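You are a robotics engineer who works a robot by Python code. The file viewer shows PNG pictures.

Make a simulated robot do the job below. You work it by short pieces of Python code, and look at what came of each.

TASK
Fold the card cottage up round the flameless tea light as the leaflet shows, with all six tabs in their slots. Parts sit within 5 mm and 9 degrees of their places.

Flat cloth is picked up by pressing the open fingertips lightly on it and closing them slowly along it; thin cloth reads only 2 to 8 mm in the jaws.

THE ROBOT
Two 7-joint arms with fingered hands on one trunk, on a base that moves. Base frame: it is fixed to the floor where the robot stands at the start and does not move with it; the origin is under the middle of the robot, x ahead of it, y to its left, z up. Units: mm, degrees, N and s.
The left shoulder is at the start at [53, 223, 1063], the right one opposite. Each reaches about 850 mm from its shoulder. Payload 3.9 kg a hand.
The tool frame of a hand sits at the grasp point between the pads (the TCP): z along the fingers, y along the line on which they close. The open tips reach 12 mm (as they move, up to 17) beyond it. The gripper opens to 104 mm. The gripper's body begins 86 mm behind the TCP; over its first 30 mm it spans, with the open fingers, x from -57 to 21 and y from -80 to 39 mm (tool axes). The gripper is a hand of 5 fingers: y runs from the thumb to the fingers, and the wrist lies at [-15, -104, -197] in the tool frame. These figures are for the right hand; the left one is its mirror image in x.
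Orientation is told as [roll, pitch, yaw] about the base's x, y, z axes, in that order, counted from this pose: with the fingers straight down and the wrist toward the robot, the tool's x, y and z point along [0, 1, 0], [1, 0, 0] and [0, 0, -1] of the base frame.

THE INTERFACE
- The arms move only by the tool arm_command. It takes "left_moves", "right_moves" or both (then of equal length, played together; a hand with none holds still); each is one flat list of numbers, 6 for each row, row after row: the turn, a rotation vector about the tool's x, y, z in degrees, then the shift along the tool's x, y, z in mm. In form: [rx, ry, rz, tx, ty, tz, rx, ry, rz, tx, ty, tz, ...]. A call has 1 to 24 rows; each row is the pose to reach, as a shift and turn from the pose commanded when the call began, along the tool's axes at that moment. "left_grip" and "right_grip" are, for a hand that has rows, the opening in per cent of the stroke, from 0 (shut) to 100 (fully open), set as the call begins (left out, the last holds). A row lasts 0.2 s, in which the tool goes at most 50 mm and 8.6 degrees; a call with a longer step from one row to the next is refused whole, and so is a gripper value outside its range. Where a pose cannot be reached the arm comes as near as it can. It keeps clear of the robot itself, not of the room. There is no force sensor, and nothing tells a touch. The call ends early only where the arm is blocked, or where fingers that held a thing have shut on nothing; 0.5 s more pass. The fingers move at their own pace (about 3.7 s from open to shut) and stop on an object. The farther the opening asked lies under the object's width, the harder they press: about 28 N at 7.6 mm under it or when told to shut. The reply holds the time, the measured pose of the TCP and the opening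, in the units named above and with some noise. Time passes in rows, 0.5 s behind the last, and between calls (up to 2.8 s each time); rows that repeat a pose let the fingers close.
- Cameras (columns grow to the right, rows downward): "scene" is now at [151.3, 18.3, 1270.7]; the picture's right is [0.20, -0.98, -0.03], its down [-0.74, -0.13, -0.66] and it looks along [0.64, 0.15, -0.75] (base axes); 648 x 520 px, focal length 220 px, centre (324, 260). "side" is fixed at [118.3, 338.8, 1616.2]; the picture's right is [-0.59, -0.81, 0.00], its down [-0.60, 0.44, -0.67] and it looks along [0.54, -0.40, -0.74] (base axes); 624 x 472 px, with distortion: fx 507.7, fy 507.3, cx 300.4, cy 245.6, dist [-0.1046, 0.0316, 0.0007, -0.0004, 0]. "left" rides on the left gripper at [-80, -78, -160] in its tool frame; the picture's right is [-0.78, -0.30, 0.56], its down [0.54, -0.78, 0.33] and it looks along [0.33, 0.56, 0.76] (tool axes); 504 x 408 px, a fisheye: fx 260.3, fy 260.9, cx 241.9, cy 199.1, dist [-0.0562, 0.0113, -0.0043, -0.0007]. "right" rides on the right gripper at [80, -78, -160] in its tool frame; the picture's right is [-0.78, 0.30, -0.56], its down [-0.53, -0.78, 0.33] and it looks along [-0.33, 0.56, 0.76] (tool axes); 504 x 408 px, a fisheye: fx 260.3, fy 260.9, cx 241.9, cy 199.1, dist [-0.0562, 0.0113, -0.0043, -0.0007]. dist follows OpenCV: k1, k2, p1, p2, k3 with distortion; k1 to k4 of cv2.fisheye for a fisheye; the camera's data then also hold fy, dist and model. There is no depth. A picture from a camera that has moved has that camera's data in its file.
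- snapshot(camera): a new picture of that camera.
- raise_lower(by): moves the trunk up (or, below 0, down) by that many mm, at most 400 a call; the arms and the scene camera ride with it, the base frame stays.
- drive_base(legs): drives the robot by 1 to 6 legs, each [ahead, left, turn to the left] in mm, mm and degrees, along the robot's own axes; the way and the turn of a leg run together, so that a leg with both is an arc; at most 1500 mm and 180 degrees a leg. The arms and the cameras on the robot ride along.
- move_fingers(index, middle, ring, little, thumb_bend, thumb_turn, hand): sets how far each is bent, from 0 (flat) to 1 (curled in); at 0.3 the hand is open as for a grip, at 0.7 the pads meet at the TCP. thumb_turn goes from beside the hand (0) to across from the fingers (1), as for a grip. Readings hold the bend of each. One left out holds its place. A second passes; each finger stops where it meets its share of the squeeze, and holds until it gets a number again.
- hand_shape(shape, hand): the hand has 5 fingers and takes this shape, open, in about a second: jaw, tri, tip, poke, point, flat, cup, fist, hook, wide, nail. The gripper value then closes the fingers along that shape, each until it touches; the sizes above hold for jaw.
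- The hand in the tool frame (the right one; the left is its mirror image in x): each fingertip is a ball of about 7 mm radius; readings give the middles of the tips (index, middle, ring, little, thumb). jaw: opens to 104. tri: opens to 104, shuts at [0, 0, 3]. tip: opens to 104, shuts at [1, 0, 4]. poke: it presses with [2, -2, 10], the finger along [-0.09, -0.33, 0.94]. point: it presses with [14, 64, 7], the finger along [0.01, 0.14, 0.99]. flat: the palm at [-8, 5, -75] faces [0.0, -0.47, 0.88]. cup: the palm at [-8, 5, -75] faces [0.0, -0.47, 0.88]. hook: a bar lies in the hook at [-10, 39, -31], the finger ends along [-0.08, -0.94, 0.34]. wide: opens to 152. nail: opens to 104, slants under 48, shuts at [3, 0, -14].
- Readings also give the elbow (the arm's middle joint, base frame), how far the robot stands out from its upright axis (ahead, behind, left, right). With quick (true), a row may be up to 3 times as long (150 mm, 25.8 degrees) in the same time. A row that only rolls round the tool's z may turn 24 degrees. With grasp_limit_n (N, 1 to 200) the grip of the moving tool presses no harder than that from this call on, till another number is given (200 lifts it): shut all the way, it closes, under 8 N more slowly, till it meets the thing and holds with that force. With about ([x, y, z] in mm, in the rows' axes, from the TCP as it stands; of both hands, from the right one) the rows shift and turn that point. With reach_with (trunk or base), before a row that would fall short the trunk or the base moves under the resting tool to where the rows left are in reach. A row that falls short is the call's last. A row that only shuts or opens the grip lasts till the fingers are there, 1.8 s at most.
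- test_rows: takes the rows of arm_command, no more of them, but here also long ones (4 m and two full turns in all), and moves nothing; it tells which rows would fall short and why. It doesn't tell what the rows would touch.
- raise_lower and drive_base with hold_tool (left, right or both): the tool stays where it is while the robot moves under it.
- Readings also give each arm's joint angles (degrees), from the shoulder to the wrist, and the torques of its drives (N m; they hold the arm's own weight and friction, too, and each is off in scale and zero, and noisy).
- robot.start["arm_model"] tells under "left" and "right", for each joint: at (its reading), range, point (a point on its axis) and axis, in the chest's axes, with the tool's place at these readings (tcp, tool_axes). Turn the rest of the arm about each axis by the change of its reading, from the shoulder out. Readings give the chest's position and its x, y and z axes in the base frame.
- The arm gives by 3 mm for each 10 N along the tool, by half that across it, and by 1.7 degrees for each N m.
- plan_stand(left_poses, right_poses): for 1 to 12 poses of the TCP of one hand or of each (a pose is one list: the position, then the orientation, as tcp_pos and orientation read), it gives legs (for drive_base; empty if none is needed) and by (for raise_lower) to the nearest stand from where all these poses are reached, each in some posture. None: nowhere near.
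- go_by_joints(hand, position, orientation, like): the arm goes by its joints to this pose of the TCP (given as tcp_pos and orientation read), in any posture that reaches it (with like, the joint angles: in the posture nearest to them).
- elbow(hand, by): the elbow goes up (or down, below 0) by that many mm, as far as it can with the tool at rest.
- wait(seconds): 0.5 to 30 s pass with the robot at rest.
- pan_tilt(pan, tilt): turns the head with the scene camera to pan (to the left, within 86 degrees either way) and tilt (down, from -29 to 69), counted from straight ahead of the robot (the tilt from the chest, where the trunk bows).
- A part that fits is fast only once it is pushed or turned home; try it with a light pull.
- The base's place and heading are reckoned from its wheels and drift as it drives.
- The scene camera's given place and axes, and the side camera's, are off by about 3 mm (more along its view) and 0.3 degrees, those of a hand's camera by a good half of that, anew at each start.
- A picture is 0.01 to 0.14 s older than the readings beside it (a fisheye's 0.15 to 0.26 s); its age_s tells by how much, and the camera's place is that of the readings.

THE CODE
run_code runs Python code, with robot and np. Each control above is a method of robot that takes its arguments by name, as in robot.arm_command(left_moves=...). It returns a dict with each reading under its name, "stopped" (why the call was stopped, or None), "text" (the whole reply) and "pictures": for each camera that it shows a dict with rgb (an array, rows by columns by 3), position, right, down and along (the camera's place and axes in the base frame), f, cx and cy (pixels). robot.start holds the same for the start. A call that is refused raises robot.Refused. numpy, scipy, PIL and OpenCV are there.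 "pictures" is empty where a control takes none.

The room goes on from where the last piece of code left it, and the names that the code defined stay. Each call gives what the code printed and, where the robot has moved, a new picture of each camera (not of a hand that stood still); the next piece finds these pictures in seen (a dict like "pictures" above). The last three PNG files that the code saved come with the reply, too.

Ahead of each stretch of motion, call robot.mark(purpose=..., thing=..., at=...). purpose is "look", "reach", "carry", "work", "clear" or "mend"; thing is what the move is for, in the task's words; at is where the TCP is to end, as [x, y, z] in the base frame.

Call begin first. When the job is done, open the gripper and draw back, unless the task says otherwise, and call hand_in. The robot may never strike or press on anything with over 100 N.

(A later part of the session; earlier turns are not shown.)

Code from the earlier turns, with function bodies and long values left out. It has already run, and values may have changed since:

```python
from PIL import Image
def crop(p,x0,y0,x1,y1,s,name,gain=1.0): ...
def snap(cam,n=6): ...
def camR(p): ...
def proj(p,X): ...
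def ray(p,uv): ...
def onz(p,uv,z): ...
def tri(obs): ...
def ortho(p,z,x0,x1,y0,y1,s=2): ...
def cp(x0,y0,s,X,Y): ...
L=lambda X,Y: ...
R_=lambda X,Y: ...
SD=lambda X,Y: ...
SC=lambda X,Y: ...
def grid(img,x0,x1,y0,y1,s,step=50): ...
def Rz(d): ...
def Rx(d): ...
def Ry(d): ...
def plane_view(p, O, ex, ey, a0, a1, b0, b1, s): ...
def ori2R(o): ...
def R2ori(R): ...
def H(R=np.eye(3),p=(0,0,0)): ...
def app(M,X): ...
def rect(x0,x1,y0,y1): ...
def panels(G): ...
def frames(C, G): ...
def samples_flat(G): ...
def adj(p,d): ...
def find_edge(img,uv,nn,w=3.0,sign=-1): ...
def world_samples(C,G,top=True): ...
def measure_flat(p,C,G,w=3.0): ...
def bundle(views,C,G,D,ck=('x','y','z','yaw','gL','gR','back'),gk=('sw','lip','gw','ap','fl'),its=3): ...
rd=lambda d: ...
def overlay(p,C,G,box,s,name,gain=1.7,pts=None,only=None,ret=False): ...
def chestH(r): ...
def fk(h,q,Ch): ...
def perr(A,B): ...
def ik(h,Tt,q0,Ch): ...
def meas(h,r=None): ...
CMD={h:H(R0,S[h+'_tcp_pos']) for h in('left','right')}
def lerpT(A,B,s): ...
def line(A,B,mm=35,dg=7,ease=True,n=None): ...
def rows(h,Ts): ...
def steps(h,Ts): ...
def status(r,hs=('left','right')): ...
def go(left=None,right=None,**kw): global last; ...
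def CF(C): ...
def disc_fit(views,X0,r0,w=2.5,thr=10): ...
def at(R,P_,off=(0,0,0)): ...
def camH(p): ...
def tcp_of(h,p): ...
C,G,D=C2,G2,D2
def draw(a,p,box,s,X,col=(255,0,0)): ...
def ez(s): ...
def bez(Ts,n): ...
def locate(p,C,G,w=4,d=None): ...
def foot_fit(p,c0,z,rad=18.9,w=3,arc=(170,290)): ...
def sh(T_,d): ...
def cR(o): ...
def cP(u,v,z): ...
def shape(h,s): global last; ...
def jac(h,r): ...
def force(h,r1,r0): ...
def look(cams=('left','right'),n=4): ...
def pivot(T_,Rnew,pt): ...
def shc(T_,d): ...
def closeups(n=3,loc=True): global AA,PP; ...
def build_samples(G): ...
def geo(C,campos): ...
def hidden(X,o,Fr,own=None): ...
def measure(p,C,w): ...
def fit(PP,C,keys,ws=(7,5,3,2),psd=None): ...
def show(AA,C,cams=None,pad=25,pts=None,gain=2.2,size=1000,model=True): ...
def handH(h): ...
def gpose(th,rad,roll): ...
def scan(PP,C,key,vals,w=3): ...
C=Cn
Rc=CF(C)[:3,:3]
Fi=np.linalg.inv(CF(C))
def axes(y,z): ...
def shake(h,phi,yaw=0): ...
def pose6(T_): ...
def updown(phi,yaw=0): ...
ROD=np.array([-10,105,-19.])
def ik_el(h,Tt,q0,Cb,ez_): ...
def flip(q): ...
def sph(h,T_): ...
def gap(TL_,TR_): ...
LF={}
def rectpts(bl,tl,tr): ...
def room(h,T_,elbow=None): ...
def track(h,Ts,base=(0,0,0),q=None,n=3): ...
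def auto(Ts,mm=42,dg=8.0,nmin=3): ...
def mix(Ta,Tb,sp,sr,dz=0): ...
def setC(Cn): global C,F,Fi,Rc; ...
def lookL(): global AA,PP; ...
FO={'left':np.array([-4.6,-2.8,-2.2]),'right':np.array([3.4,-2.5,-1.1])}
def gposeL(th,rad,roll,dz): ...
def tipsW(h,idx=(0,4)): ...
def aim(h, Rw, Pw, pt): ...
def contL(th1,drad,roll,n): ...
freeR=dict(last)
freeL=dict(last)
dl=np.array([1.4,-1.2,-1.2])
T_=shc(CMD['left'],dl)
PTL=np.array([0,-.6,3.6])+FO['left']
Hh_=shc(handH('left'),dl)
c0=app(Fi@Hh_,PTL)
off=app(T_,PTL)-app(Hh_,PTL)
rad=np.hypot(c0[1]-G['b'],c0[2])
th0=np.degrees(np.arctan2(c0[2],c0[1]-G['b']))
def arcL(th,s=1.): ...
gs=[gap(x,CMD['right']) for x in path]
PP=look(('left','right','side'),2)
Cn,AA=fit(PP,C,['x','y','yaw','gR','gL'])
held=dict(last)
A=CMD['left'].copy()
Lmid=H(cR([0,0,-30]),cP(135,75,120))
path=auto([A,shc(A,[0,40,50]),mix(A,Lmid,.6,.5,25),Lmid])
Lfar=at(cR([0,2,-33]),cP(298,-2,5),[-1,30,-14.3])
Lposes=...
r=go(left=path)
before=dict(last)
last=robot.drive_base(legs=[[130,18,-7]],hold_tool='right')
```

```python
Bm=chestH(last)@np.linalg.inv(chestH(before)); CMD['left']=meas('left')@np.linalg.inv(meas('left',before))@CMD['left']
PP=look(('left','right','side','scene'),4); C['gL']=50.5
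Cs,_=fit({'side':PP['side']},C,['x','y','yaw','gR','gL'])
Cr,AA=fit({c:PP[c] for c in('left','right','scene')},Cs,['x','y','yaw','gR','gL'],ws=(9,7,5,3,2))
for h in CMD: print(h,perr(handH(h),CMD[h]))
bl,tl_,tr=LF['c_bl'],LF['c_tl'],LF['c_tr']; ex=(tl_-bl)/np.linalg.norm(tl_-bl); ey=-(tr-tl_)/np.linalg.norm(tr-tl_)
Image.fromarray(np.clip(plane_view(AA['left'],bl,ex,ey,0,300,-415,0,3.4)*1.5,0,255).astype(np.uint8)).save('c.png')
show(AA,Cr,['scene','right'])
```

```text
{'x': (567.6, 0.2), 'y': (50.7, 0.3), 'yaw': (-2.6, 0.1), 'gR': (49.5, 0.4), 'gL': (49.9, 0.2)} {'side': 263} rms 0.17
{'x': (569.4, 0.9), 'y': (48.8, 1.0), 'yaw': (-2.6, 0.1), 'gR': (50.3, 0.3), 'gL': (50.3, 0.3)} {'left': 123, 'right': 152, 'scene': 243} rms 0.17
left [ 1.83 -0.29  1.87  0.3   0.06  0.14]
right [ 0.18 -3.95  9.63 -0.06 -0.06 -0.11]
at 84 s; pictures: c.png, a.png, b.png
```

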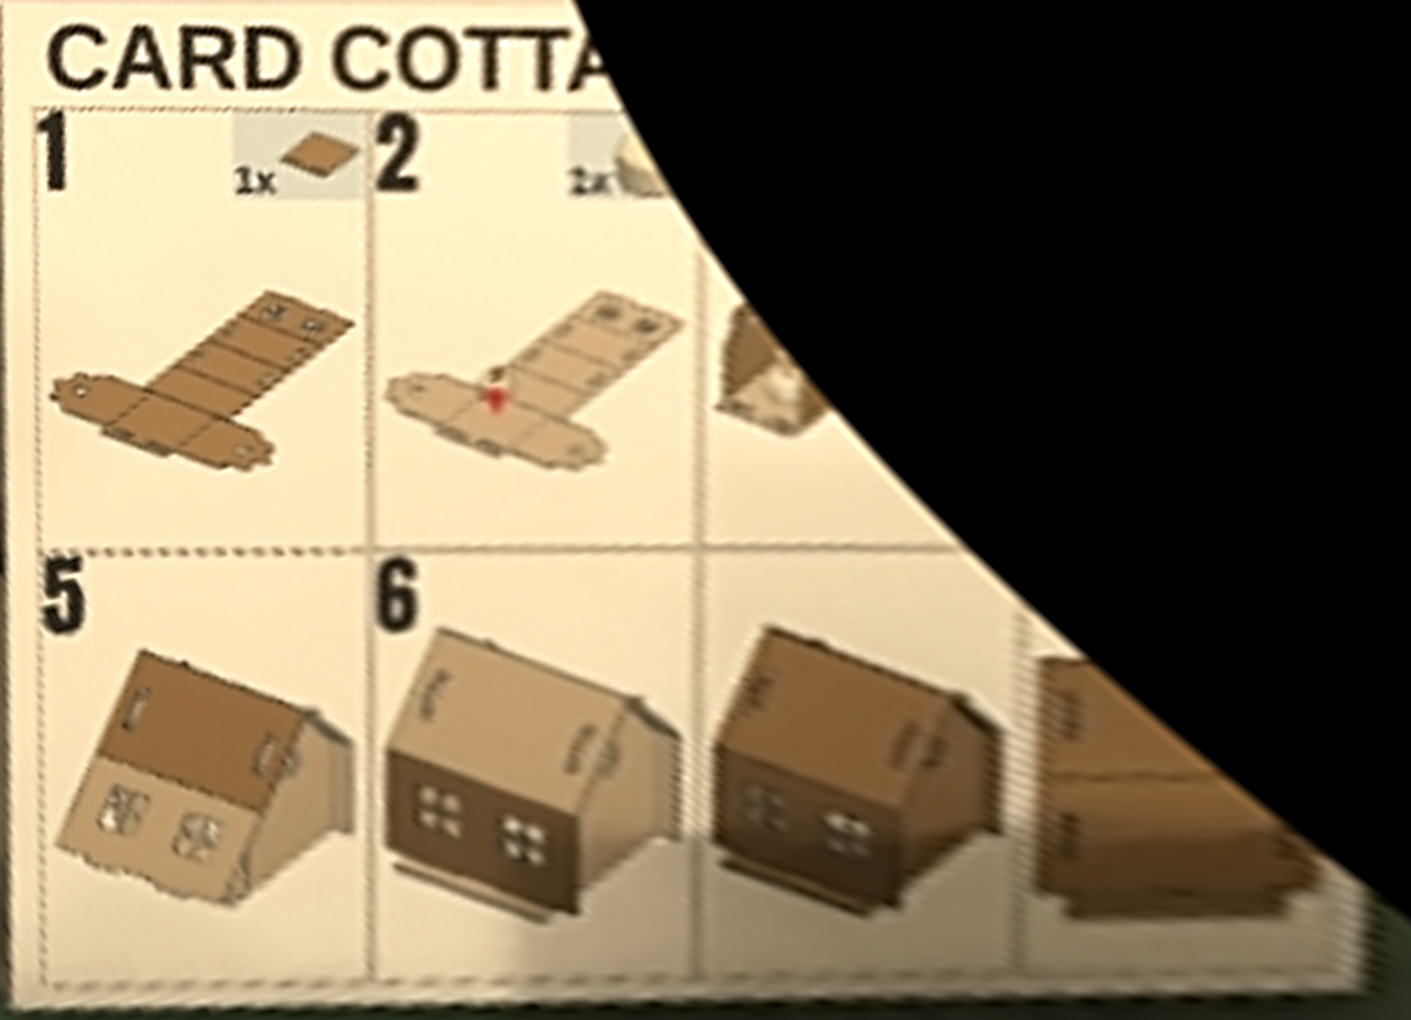

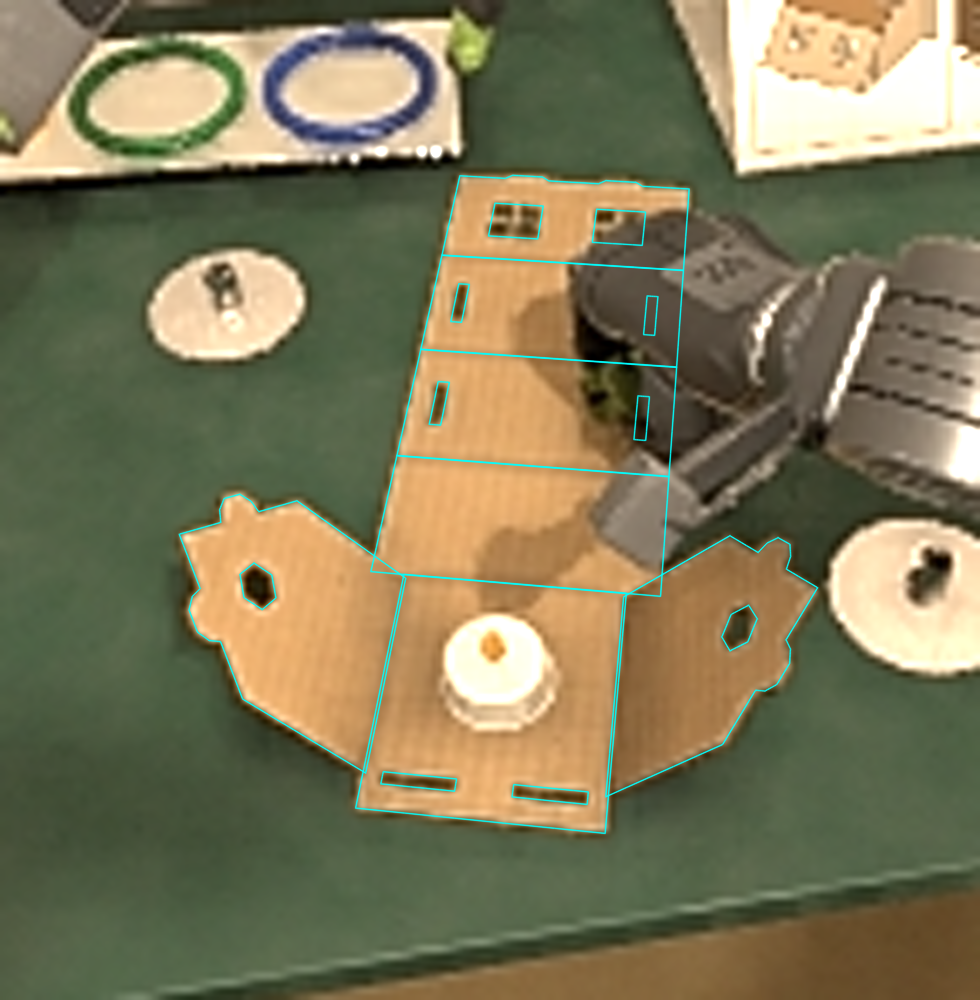

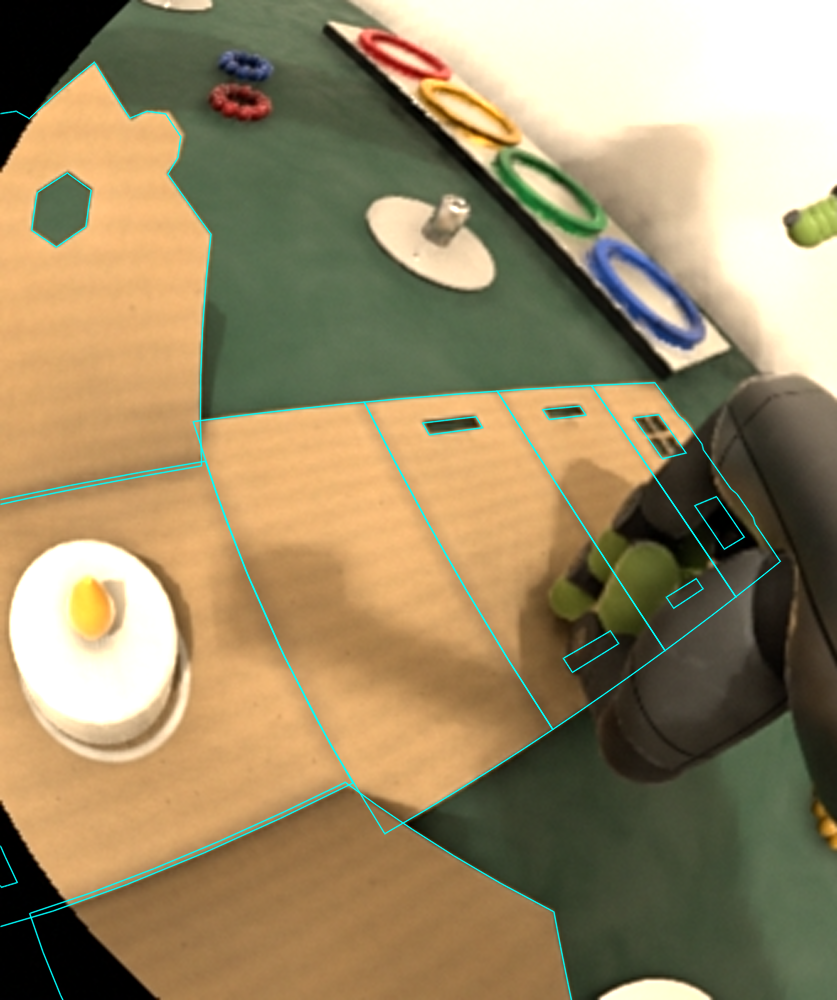

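```python
Cn,AA=fit(PP,Cs,['x','y','yaw','gR','gL']); setC(Cn)
def light():
    vs=[AA[c] for c in AA if (lambda u:10<u[0]<490 and 10<u[1]<400)(proj(AA[c],cP(0,0,18)))]
    x,e=disc_fit(vs,cP(-1,1.5,17.8),18.3); print('light',app(Fi,x[:3]),round(x[3],1),round(e,2))
light()
IDX=np.array([-1.2,27.5,-14.])
T_=aim('left',cR([0,2.5,-33]),cP(287.2+11,-2,9),IDX)
A=CMD['left'].copy(); ss=np.interp(np.arange(1,11),[0,3,6,8,9,10],[0,.3,.7,.93,.99,1]); path=[lerpT(A,T_,s) for s in ss]
print([gap(x,CMD['right'])[0] for x in path],room('left',T_),robot.test_rows(left_moves=rows('left',path))['text'].split('\n')[0])
r=go(left=path,left_grip=39); freeL=dict(last)
def lookF(keys=('x','y','yaw')):
    global PP,AA
    PP=look(('left','right','side'),3)
    Cn,AA=fit(PP,C,list(keys)); setC(Cn)
    print('left',perr(handH('left'),CMD['left']),'tips',app(Fi,tipsW('left')),'in front wall',app(np.linalg.inv(frames(C,G)['front']),tipsW('left')))
    overlay(AA['left'],C,G,(170,150,350,330),5.5,'a.png',2.2,pts=tipsW('left'))
    overlay(AA['right'],None,G,(190,90,310,210),8,'b.png',2.2)
lookF()
```

```text
{'x': (567.7, 0.2), 'y': (50.6, 0.2), 'yaw': (-2.6, 0.0), 'gR': (50.0, 0.2), 'gL': (50.1, 0.2)} {'left': 122, 'right': 152, 'side': 263, 'scene': 243} rms 0.18
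light [-1.28  0.9  18.35] 18.6 0.34
[108, 103, 98, 94, 92, 86, 75, 64, 58, 57] (58, 8) every row is in reach
t 89.1 stopped None
left tcp [848.1, 53.1, 779.6] [0.4, 2.5, -35.5] err [-0.04  0.39  1.76  0.33 -0.23  0.06] open 41.0
   q [72.7, 14.9, -43.9, 53.4, 48.8, -67.3, -5.6] tau [21.48, 0.5, 3.64, 4.67, 0.09, 0.68, -0.07]
   bend [0.65, 0.93, 0.95, 0.96, 0.43, 1.0] tips [[-0.9, 27.1, -13.6], [8.8, -3.5, -46.8], [24.1, -6.7, -55.2], [37.2, -8.2, -62.2], [-1.3, -28.4, -15.3]]
right tcp [703.7, 13.5, 790.8] [0.5, -18.5, 36.4] err [-0.4  -2.6   4.8   0.25 -0.19  0.03] open 0.0
   q [79.9, 22.3, -86.2, 94.4, -143.3, 41.5, -134.6] tau [12.21, -0.41, 5.3, 1.29, -0.47, -0.23, 0.05]
   bend [0.69, 0.93, 0.95, 0.96, 1.0, 1.0] tips [[2.0, 3.3, 3.4], [-8.4, -4.0, -46.7], [-24.9, -6.8, -55.0], [-36.8, -8.7, -62.4], [6.3, -3.7, -40.7]]
{'x': (567.7, 0.2), 'y': (50.6, 0.2), 'yaw': (-2.6, 0.1)} {'left': 79, 'right': 140, 'side': 242} rms 0.2
left [-0.73  1.92  3.55  0.29 -0.15  0.01] tips [[297.2   -1.63  10.49]
 [250.52  28.15  14.66]] in front wall [[68.6  -1.63 10.49]
 [21.92 28.15 14.66]]
at 89 s; pictures: scene, left, side, a.png, b.png
```

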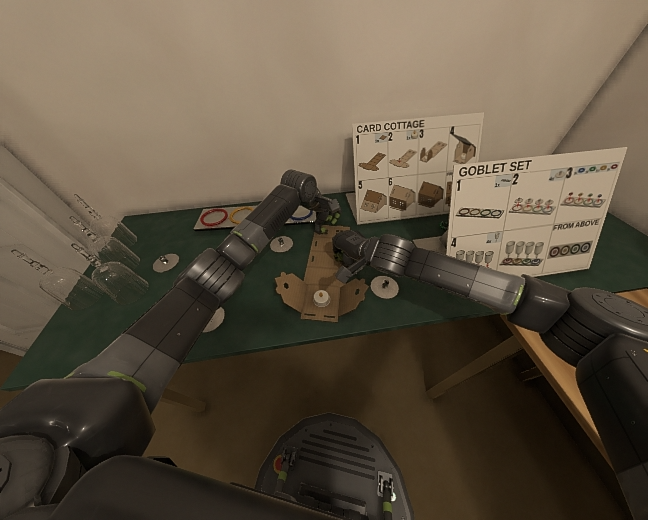

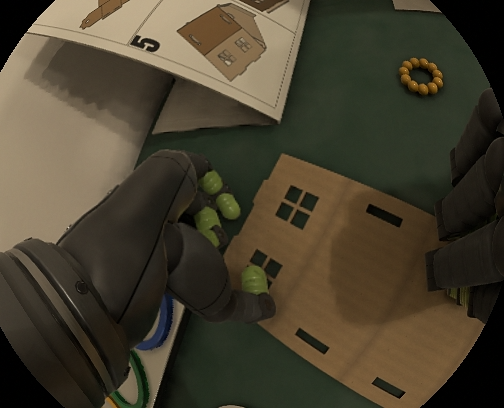

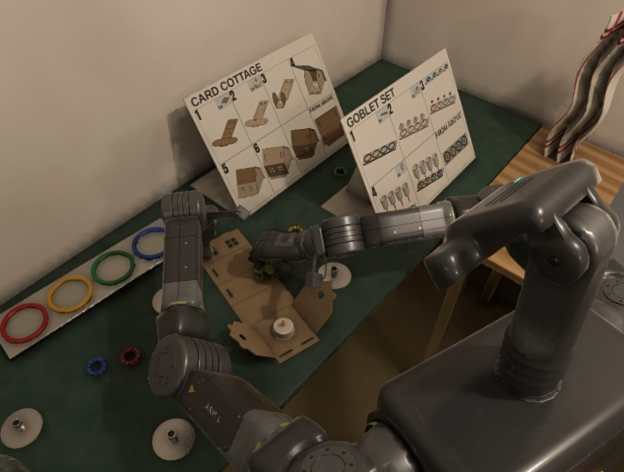

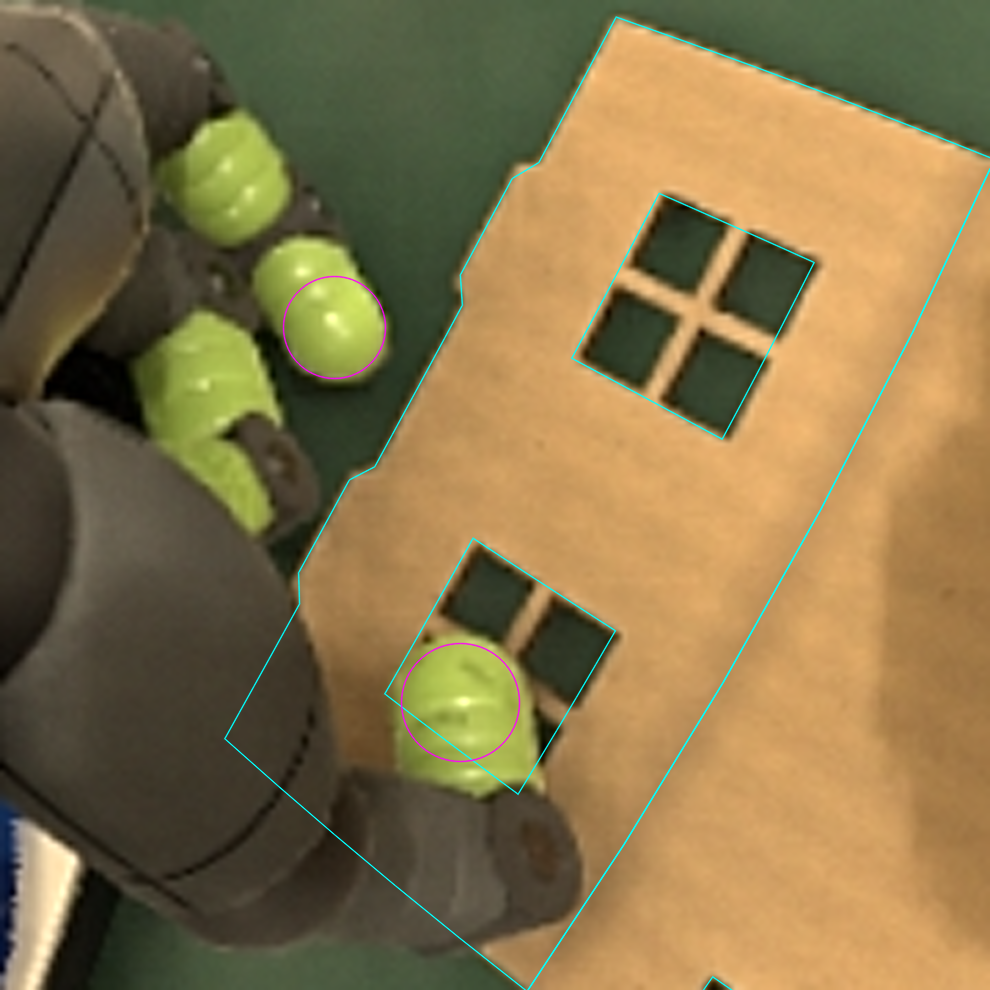

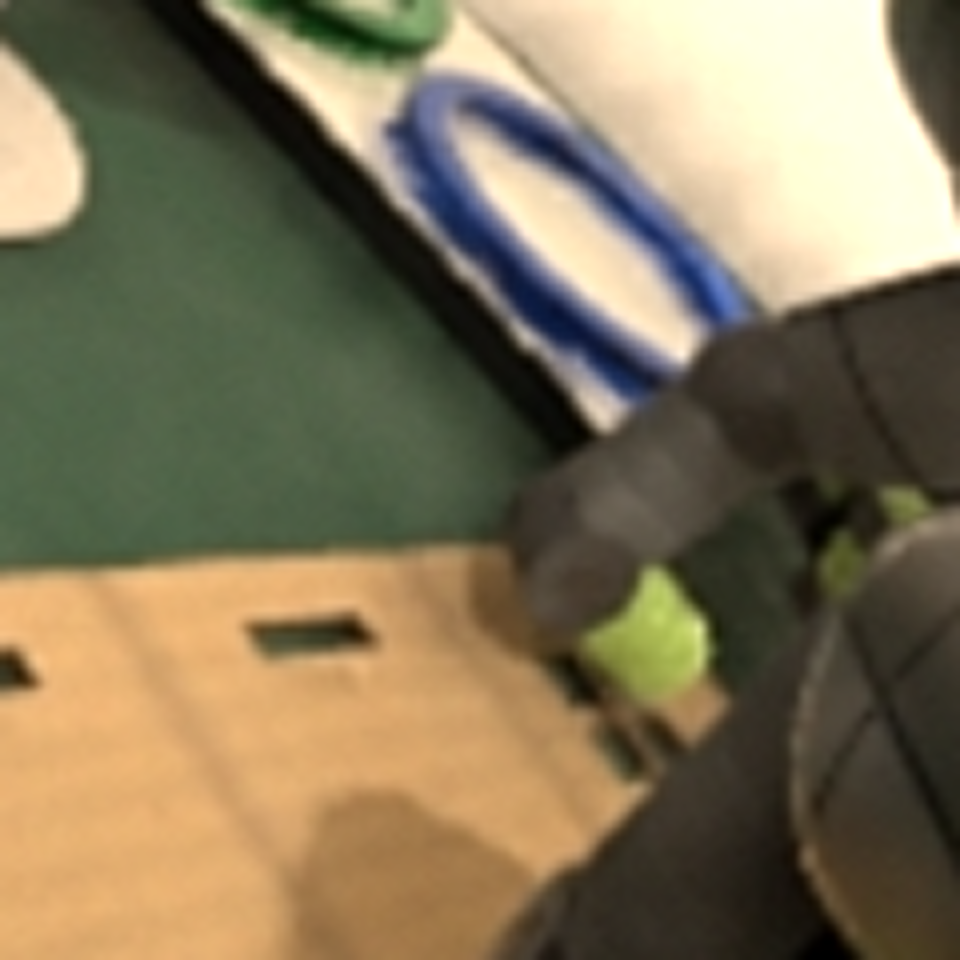

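```python
CMD['right']=meas('right'); freeR=dict(last)
robot.mark(purpose='work',thing='card cottage: far end of the wall and roof strip',at=[float(x) for x in cP(225,15,45)])
A=pivot(CMD['left'],cR([0,1.7,-33]),IDX); B=CMD['right'].copy()
r=go(left=[shc(A,[.5,0,-3]),shc(A,[.5,0,-6.5]),shc(A,[0,0,-7.8]),shc(A,[-2.5,0,-7.8]),shc(A,[-5,0,-7.8]),shc(A,[-6.2,0,-7.8]),shc(A,[-6.2,0,-7.8])],right=bez([B,sh(B,[0,0,-7])],3))
print('F',force('left',r,freeL),force('right',r,freeR))
lookF()
```

```text
t 90.7 stopped None
left tcp [842.2, 52.2, 774.0] [0.3, 1.7, -35.5] err [ 0.1  -0.69  4.35  0.24 -0.17  0.08] open 41.3
   q [71.1, 15.7, -43.7, 55.5, 48.4, -66.7, -4.8] tau [18.24, 1.09, 2.65, 3.82, 0.29, -0.18, -0.07]
   bend [0.64, 0.93, 0.95, 0.96, 0.42, 1.0] tips [[-0.9, 27.1, -13.6], [8.8, -3.5, -46.8], [24.1, -6.7, -55.2], [37.2, -8.2, -62.2], [-1.3, -28.4, -15.3]]
right tcp [704.0, 13.7, 790.5] [0.4, -19.1, 36.5] err [ 0.3   0.2   6.7   0.28 -0.54  0.07] open 0.0
   q [79.5, 22.3, -86.1, 94.1, -143.9, 40.8, -134.5] tau [7.95, -0.35, 1.96, 0.27, -0.15, 0.74, -0.06]
   bend [0.7, 0.93, 0.95, 0.96, 1.0, 1.0] tips [[1.6, 1.4, 4.5], [-8.4, -4.0, -46.7], [-24.9, -6.8, -55.0], [-36.8, -8.7, -62.4], [6.3, -3.7, -40.7]]
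F [ 3.11 -0.64  3.02] [-1.19 -0.69  7.97]
{'x': (567.7, 0.2), 'y': (50.7, 0.2), 'yaw': (-2.6, 0.1)} {'left': 75, 'right': 135, 'side': 245} rms 0.21
left [ 0.54  1.39  6.53  0.32  0.02 -0.01] tips [[292.31  -2.17   5.57]
 [245.62  27.67   9.11]] in front wall [[63.71 -2.17  5.57]
 [17.02 27.67  9.11]]
at 91 s; pictures: scene, left, side, a.png, b.png
```

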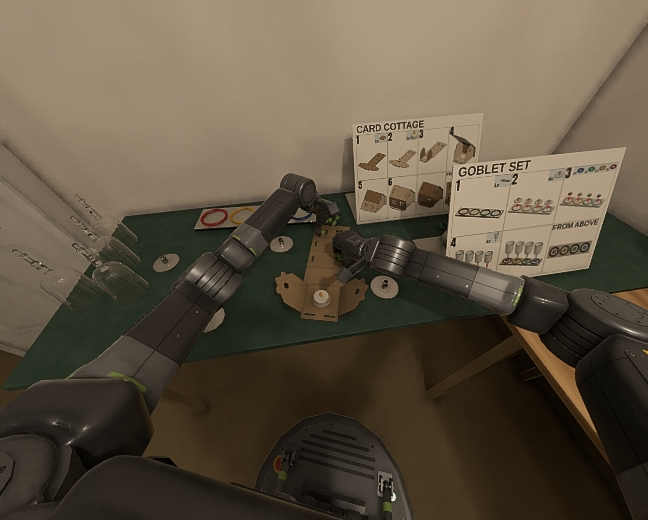

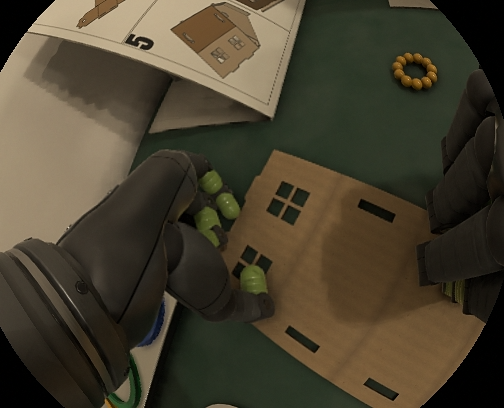

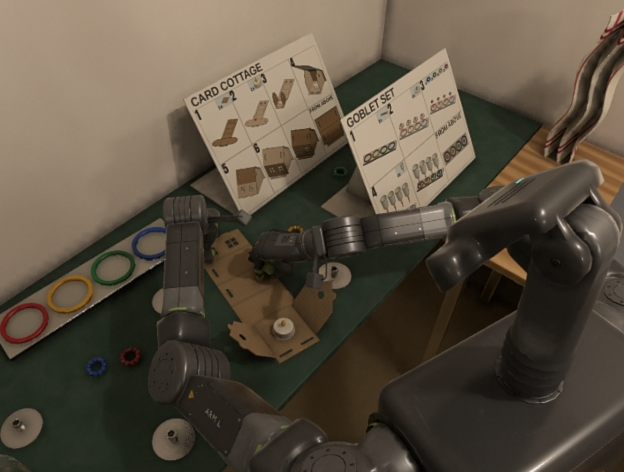

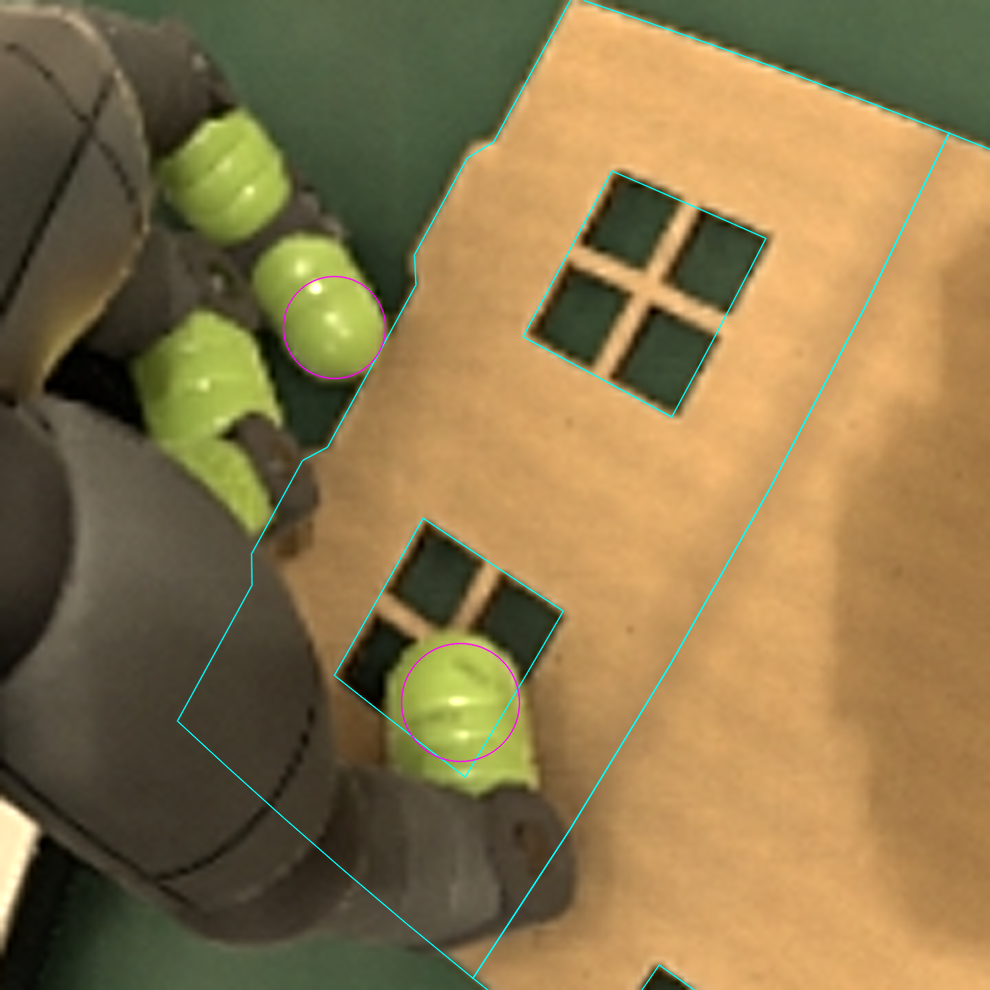

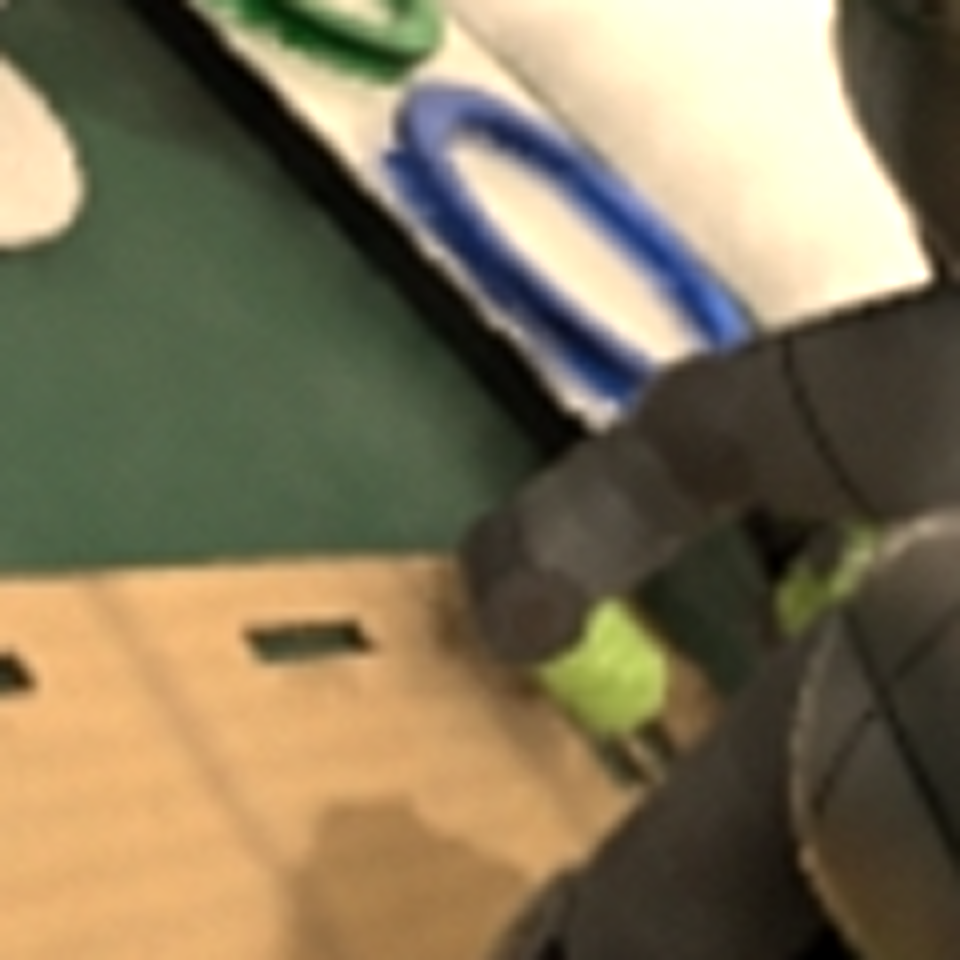

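```python
A=shc(pivot(CMD['left'],cR([0,2.9,-33]),IDX),[-1.2,0,-.4])
PN=app(np.linalg.inv(A),app(A,IDX)+Rc@np.array([-6,2,-6]))
def arcF(th,dr,yaw=-33,dz=0):
    t=np.radians(th); rr=58.6-dr
    return at(cR([0,2.9,yaw]),app(A,PN)+Rc@np.array([rr*np.cos(t)-58.6,0,rr*np.sin(t)+dz]),PN)
path=[A,A]+[arcF(t,min(2.2,t*.07),dz=min(3,t*.7)) for t in(2,6,12,19,26,31,33)]
r=go(left=path); print('F',force('left',r,freeL),force('right',r,freeR))
PP=look(('left','right','side'),2); C['front']=scan(PP,C,'front',list(range(0,40,5)))
lookF(('x','y','yaw','front','r2'))
```

```text
t 93.6 stopped None
left tcp [828.6, 54.4, 806.3] [0.3, 3.0, -35.4] err [-0.79  0.79  2.75  0.3  -0.09  0.17] open 41.1
   q [72.1, 17.4, -43.3, 61.8, 48.4, -72.9, -1.3] tau [21.59, 0.74, 4.25, 4.45, 0.11, 0.73, -0.1]
   bend [0.64, 0.93, 0.95, 0.96, 0.42, 1.0] tips [[-0.9, 27.1, -13.6], [8.8, -3.5, -46.8], [24.1, -6.7, -55.2], [37.2, -8.2, -62.2], [-2.4, -27.4, -14.4]]
right tcp [700.5, 15.0, 790.8] [0.5, -19.0, 36.6] err [-3.2  1.5  7.   0.3 -0.4  0.2] open 0.0
   q [79.5, 22.3, -86.2, 94.3, -143.8, 40.9, -134.5] tau [9.12, 0.32, 2.69, -0.87, -0.49, 0.75, -0.13]
   bend [0.69, 0.93, 0.95, 0.96, 1.0, 1.0] tips [[1.8, 3.1, 3.6], [-8.4, -4.0, -46.7], [-24.9, -6.8, -55.0], [-36.8, -8.7, -62.4], [6.3, -3.7, -40.7]]
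F [ 0.01 -0.17 -0.46] [-3.89 -0.49  7.76]
[(0, 106), (5, 89), (10, 46), (15, 36), (20, 26), (25, 22), (30, 20), (35, 19)]
{'x': (564.3, 0.2), 'y': (49.2, 0.2), 'yaw': (-1.6, 0.1), 'front': (0.9, 0.7), 'r2': (0.4, 0.3)} {'left': 90, 'right': 153, 'side': 247} rms 0.2
left [-1.65  2.49  3.68  0.37 -0.06  0.11] tips [[280.83  -4.67  36.1 ]
 [234.86  24.42  39.81]] in front wall [[53.02 -4.67 34.51]
 [ 7.15 24.42 39.25]]
at 94 s; pictures: scene, left, side, a.png, b.png
```

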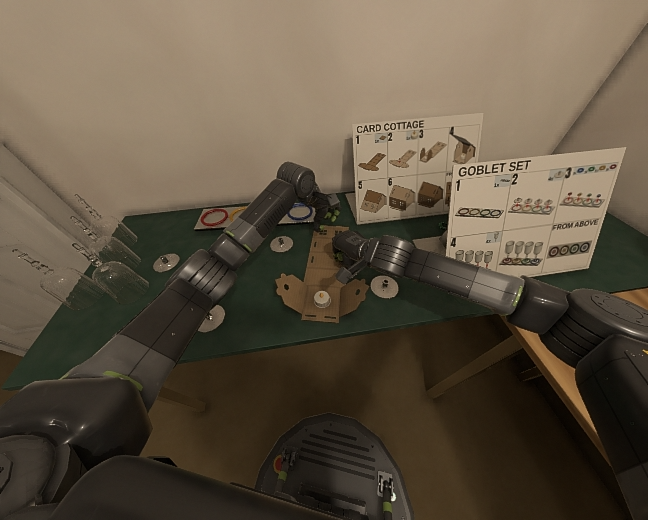

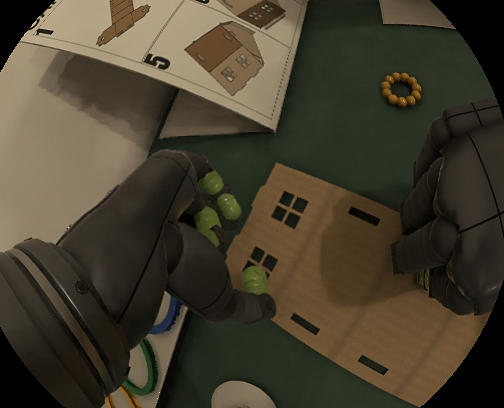

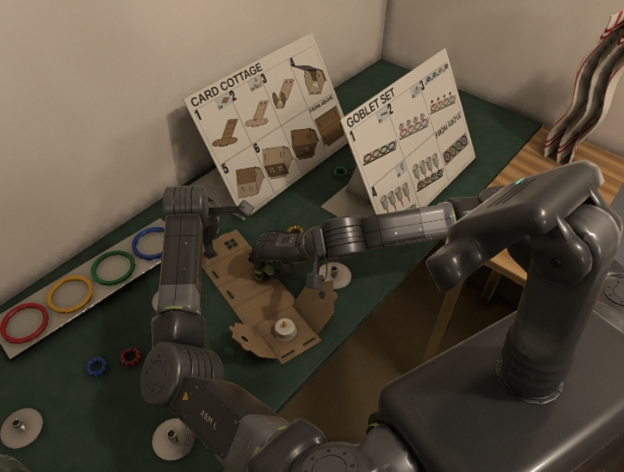

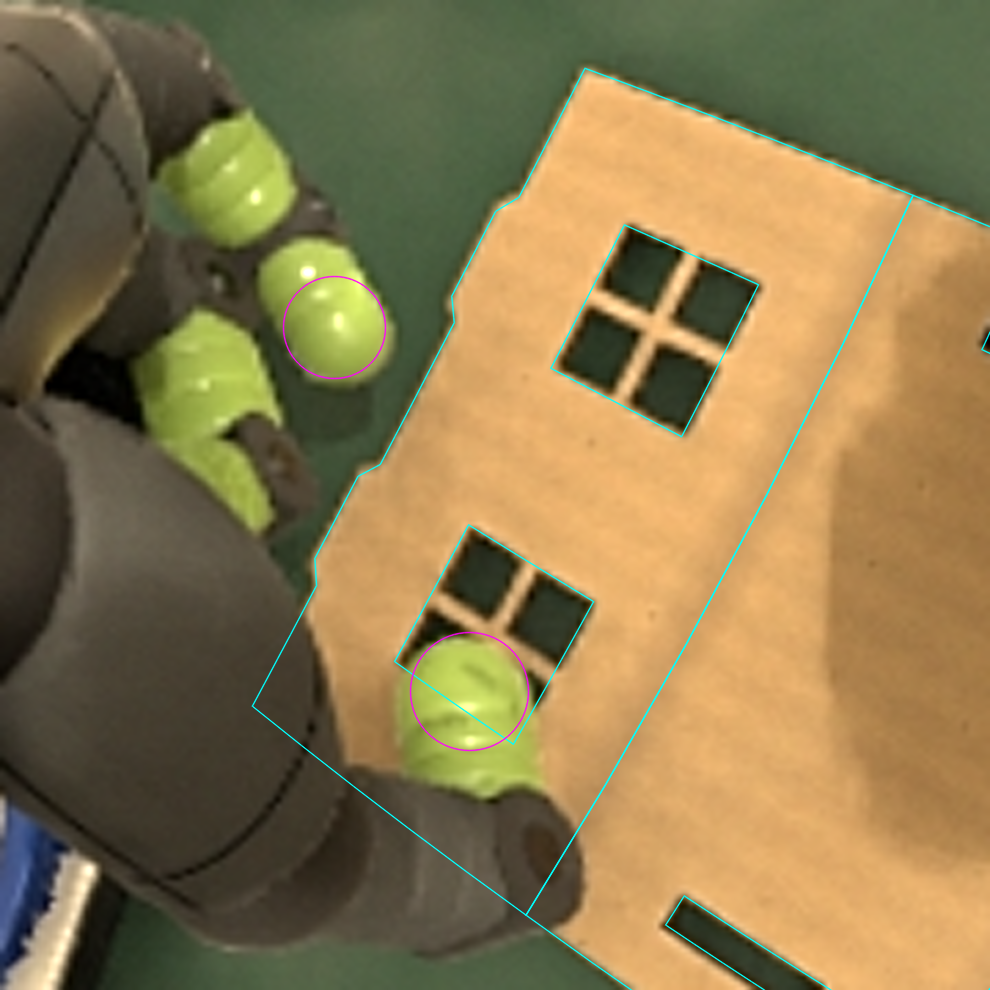

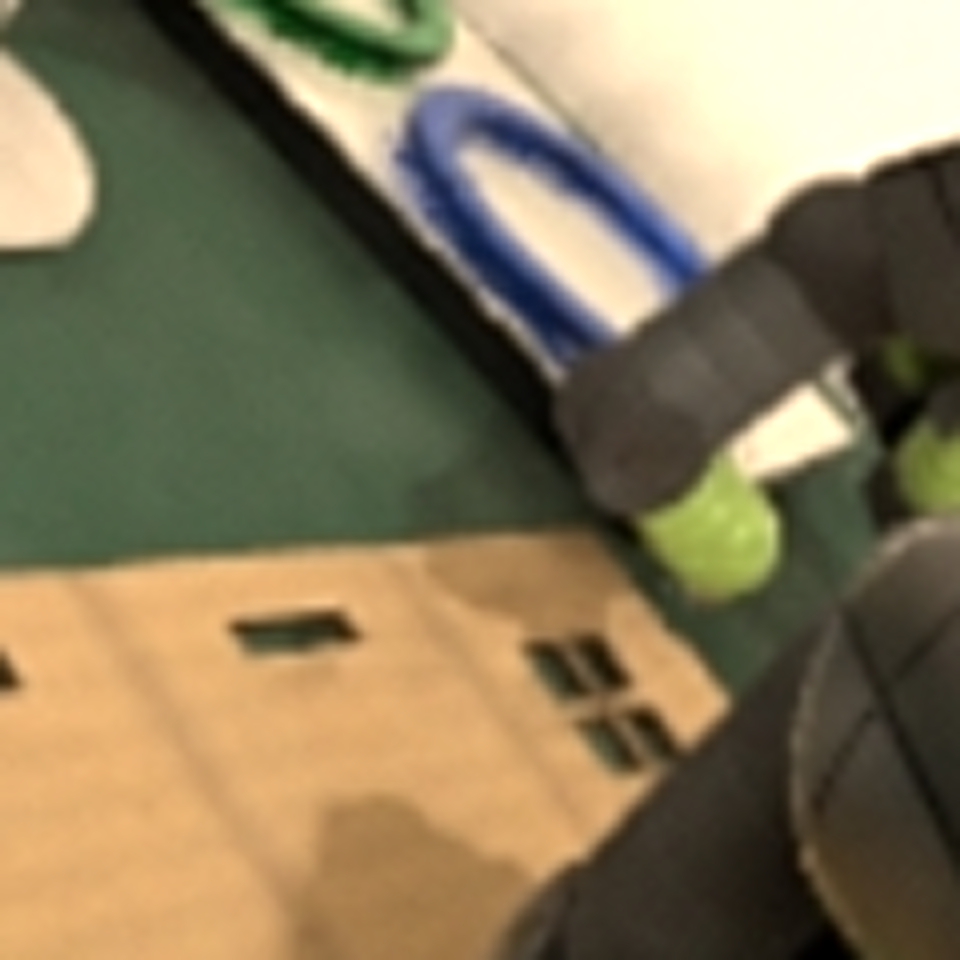

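```python
def Rw(roll,pitch=0,yaw=-87.5): return Rc@Ry(-roll)@ori2R([0,pitch,yaw])
WP=np.array([-3,0,0.])
T_=aim('left',Rw(15),cP(270,0,14),WP)
A=CMD['left'].copy(); path=auto([A,mix(A,T_,.6,.6,22),T_])
print(steps('left',path),[gap(x,CMD['right'])[0] for x in path],room('left',T_)); t_=robot.test_rows(left_moves=rows('left',path))['text']; print(t_.split('\n')[0]); track('left',[T_])
assert 'every row' in t_
robot.mark(purpose='mend',thing='card cottage: far end of the wall and roof strip',at=[float(x) for x in T_[:3,3]-[0,0,8]])
shape('left','wide')
r=go(left=path+[T_],left_grip=82); freeL=dict(last)
lookF(('x','y','yaw','front','r2'))
overlay(AA['left'],C,G,(150,110,400,370),4,'a.png',2.2,pts=tipsW('left',(0,1,2,4)))
```

```text
(10, np.float64(4.2), np.float64(7.9)) [76, 77, 80, 84, 81, 77, 73, 71, 69, 68] (49, 14)
every row is in reach
left [ 78.  13. -42.  39.  75. -72. -76.] 0.0 elbow [519. 244. 962.] wrist [805. 148. 988.] room (49, 14)
t 94.5 stopped None
left tcp [829.0, 54.3, 806.4] [0.4, 3.0, -35.5] err [-0.39  0.69  2.85  0.38 -0.15  0.06] open 152.2
   q [72.1, 17.4, -43.3, 61.9, 48.4, -72.9, -1.4] tau [20.93, 1.81, 4.26, 5.02, 0.03, 0.82, -0.05]
   bend [0.16, 0.17, 0.17, 0.15, 0.0, 1.0] tips [[-6.5, 81.2, -14.0], [11.0, 82.0, -13.7], [29.1, 78.6, -13.1], [46.9, 68.2, -27.9], [0.1, -83.1, -13.7]]
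t 97.4 stopped None
left tcp [844.4, 41.2, 796.6] [15.0, -0.3, -89.0] err [ 0.74 -0.5   2.25  0.35 -0.01  0.14] open 124.3
   q [76.6, 13.0, -40.2, 42.2, 72.1, -72.8, -74.0] tau [21.85, 1.4, 3.31, 5.36, 0.61, 0.46, -0.01]
   bend [0.25, 0.24, 0.23, 0.2, 0.0, 1.0] tips [[-5.6, 69.1, -4.2], [10.5, 69.9, -2.0], [27.4, 70.3, -5.5], [42.8, 63.3, -24.4], [0.4, -70.1, -4.4]]
right tcp [702.5, 15.6, 790.4] [0.5, -19.0, 36.5] err [-1.2  2.1  6.6  0.3 -0.4  0.1] open 0.0
   q [79.4, 22.3, -86.1, 94.2, -144.1, 40.8, -134.4] tau [8.44, 1.09, 2.16, 0.07, -0.18, 1.05, -0.15]
   bend [0.68, 0.93, 0.95, 0.96, 1.0, 1.0] tips [[1.3, 2.9, 4.7], [-8.4, -4.0, -46.7], [-24.9, -6.8, -55.0], [-36.8, -8.7, -62.4], [6.3, -3.7, -40.7]]
{'x': (564.7, 0.2), 'y': (49.3, 0.2), 'yaw': (-1.5, 0.0), 'front': (0.7, 0.5), 'r2': (0.5, 0.3)} {'left': 128, 'right': 152, 'side': 259} rms 0.19
left [ 0.07 -1.87  5.31  0.31 -0.19 -0.02] tips [[270.38 -68.92  17.99]
 [270.44  70.4   18.92]] in front wall [[ 42.13 -68.92  16.65]
 [ 42.2   70.4   17.58]]
at 97 s; pictures: scene, left, side, b.png, a.png
```

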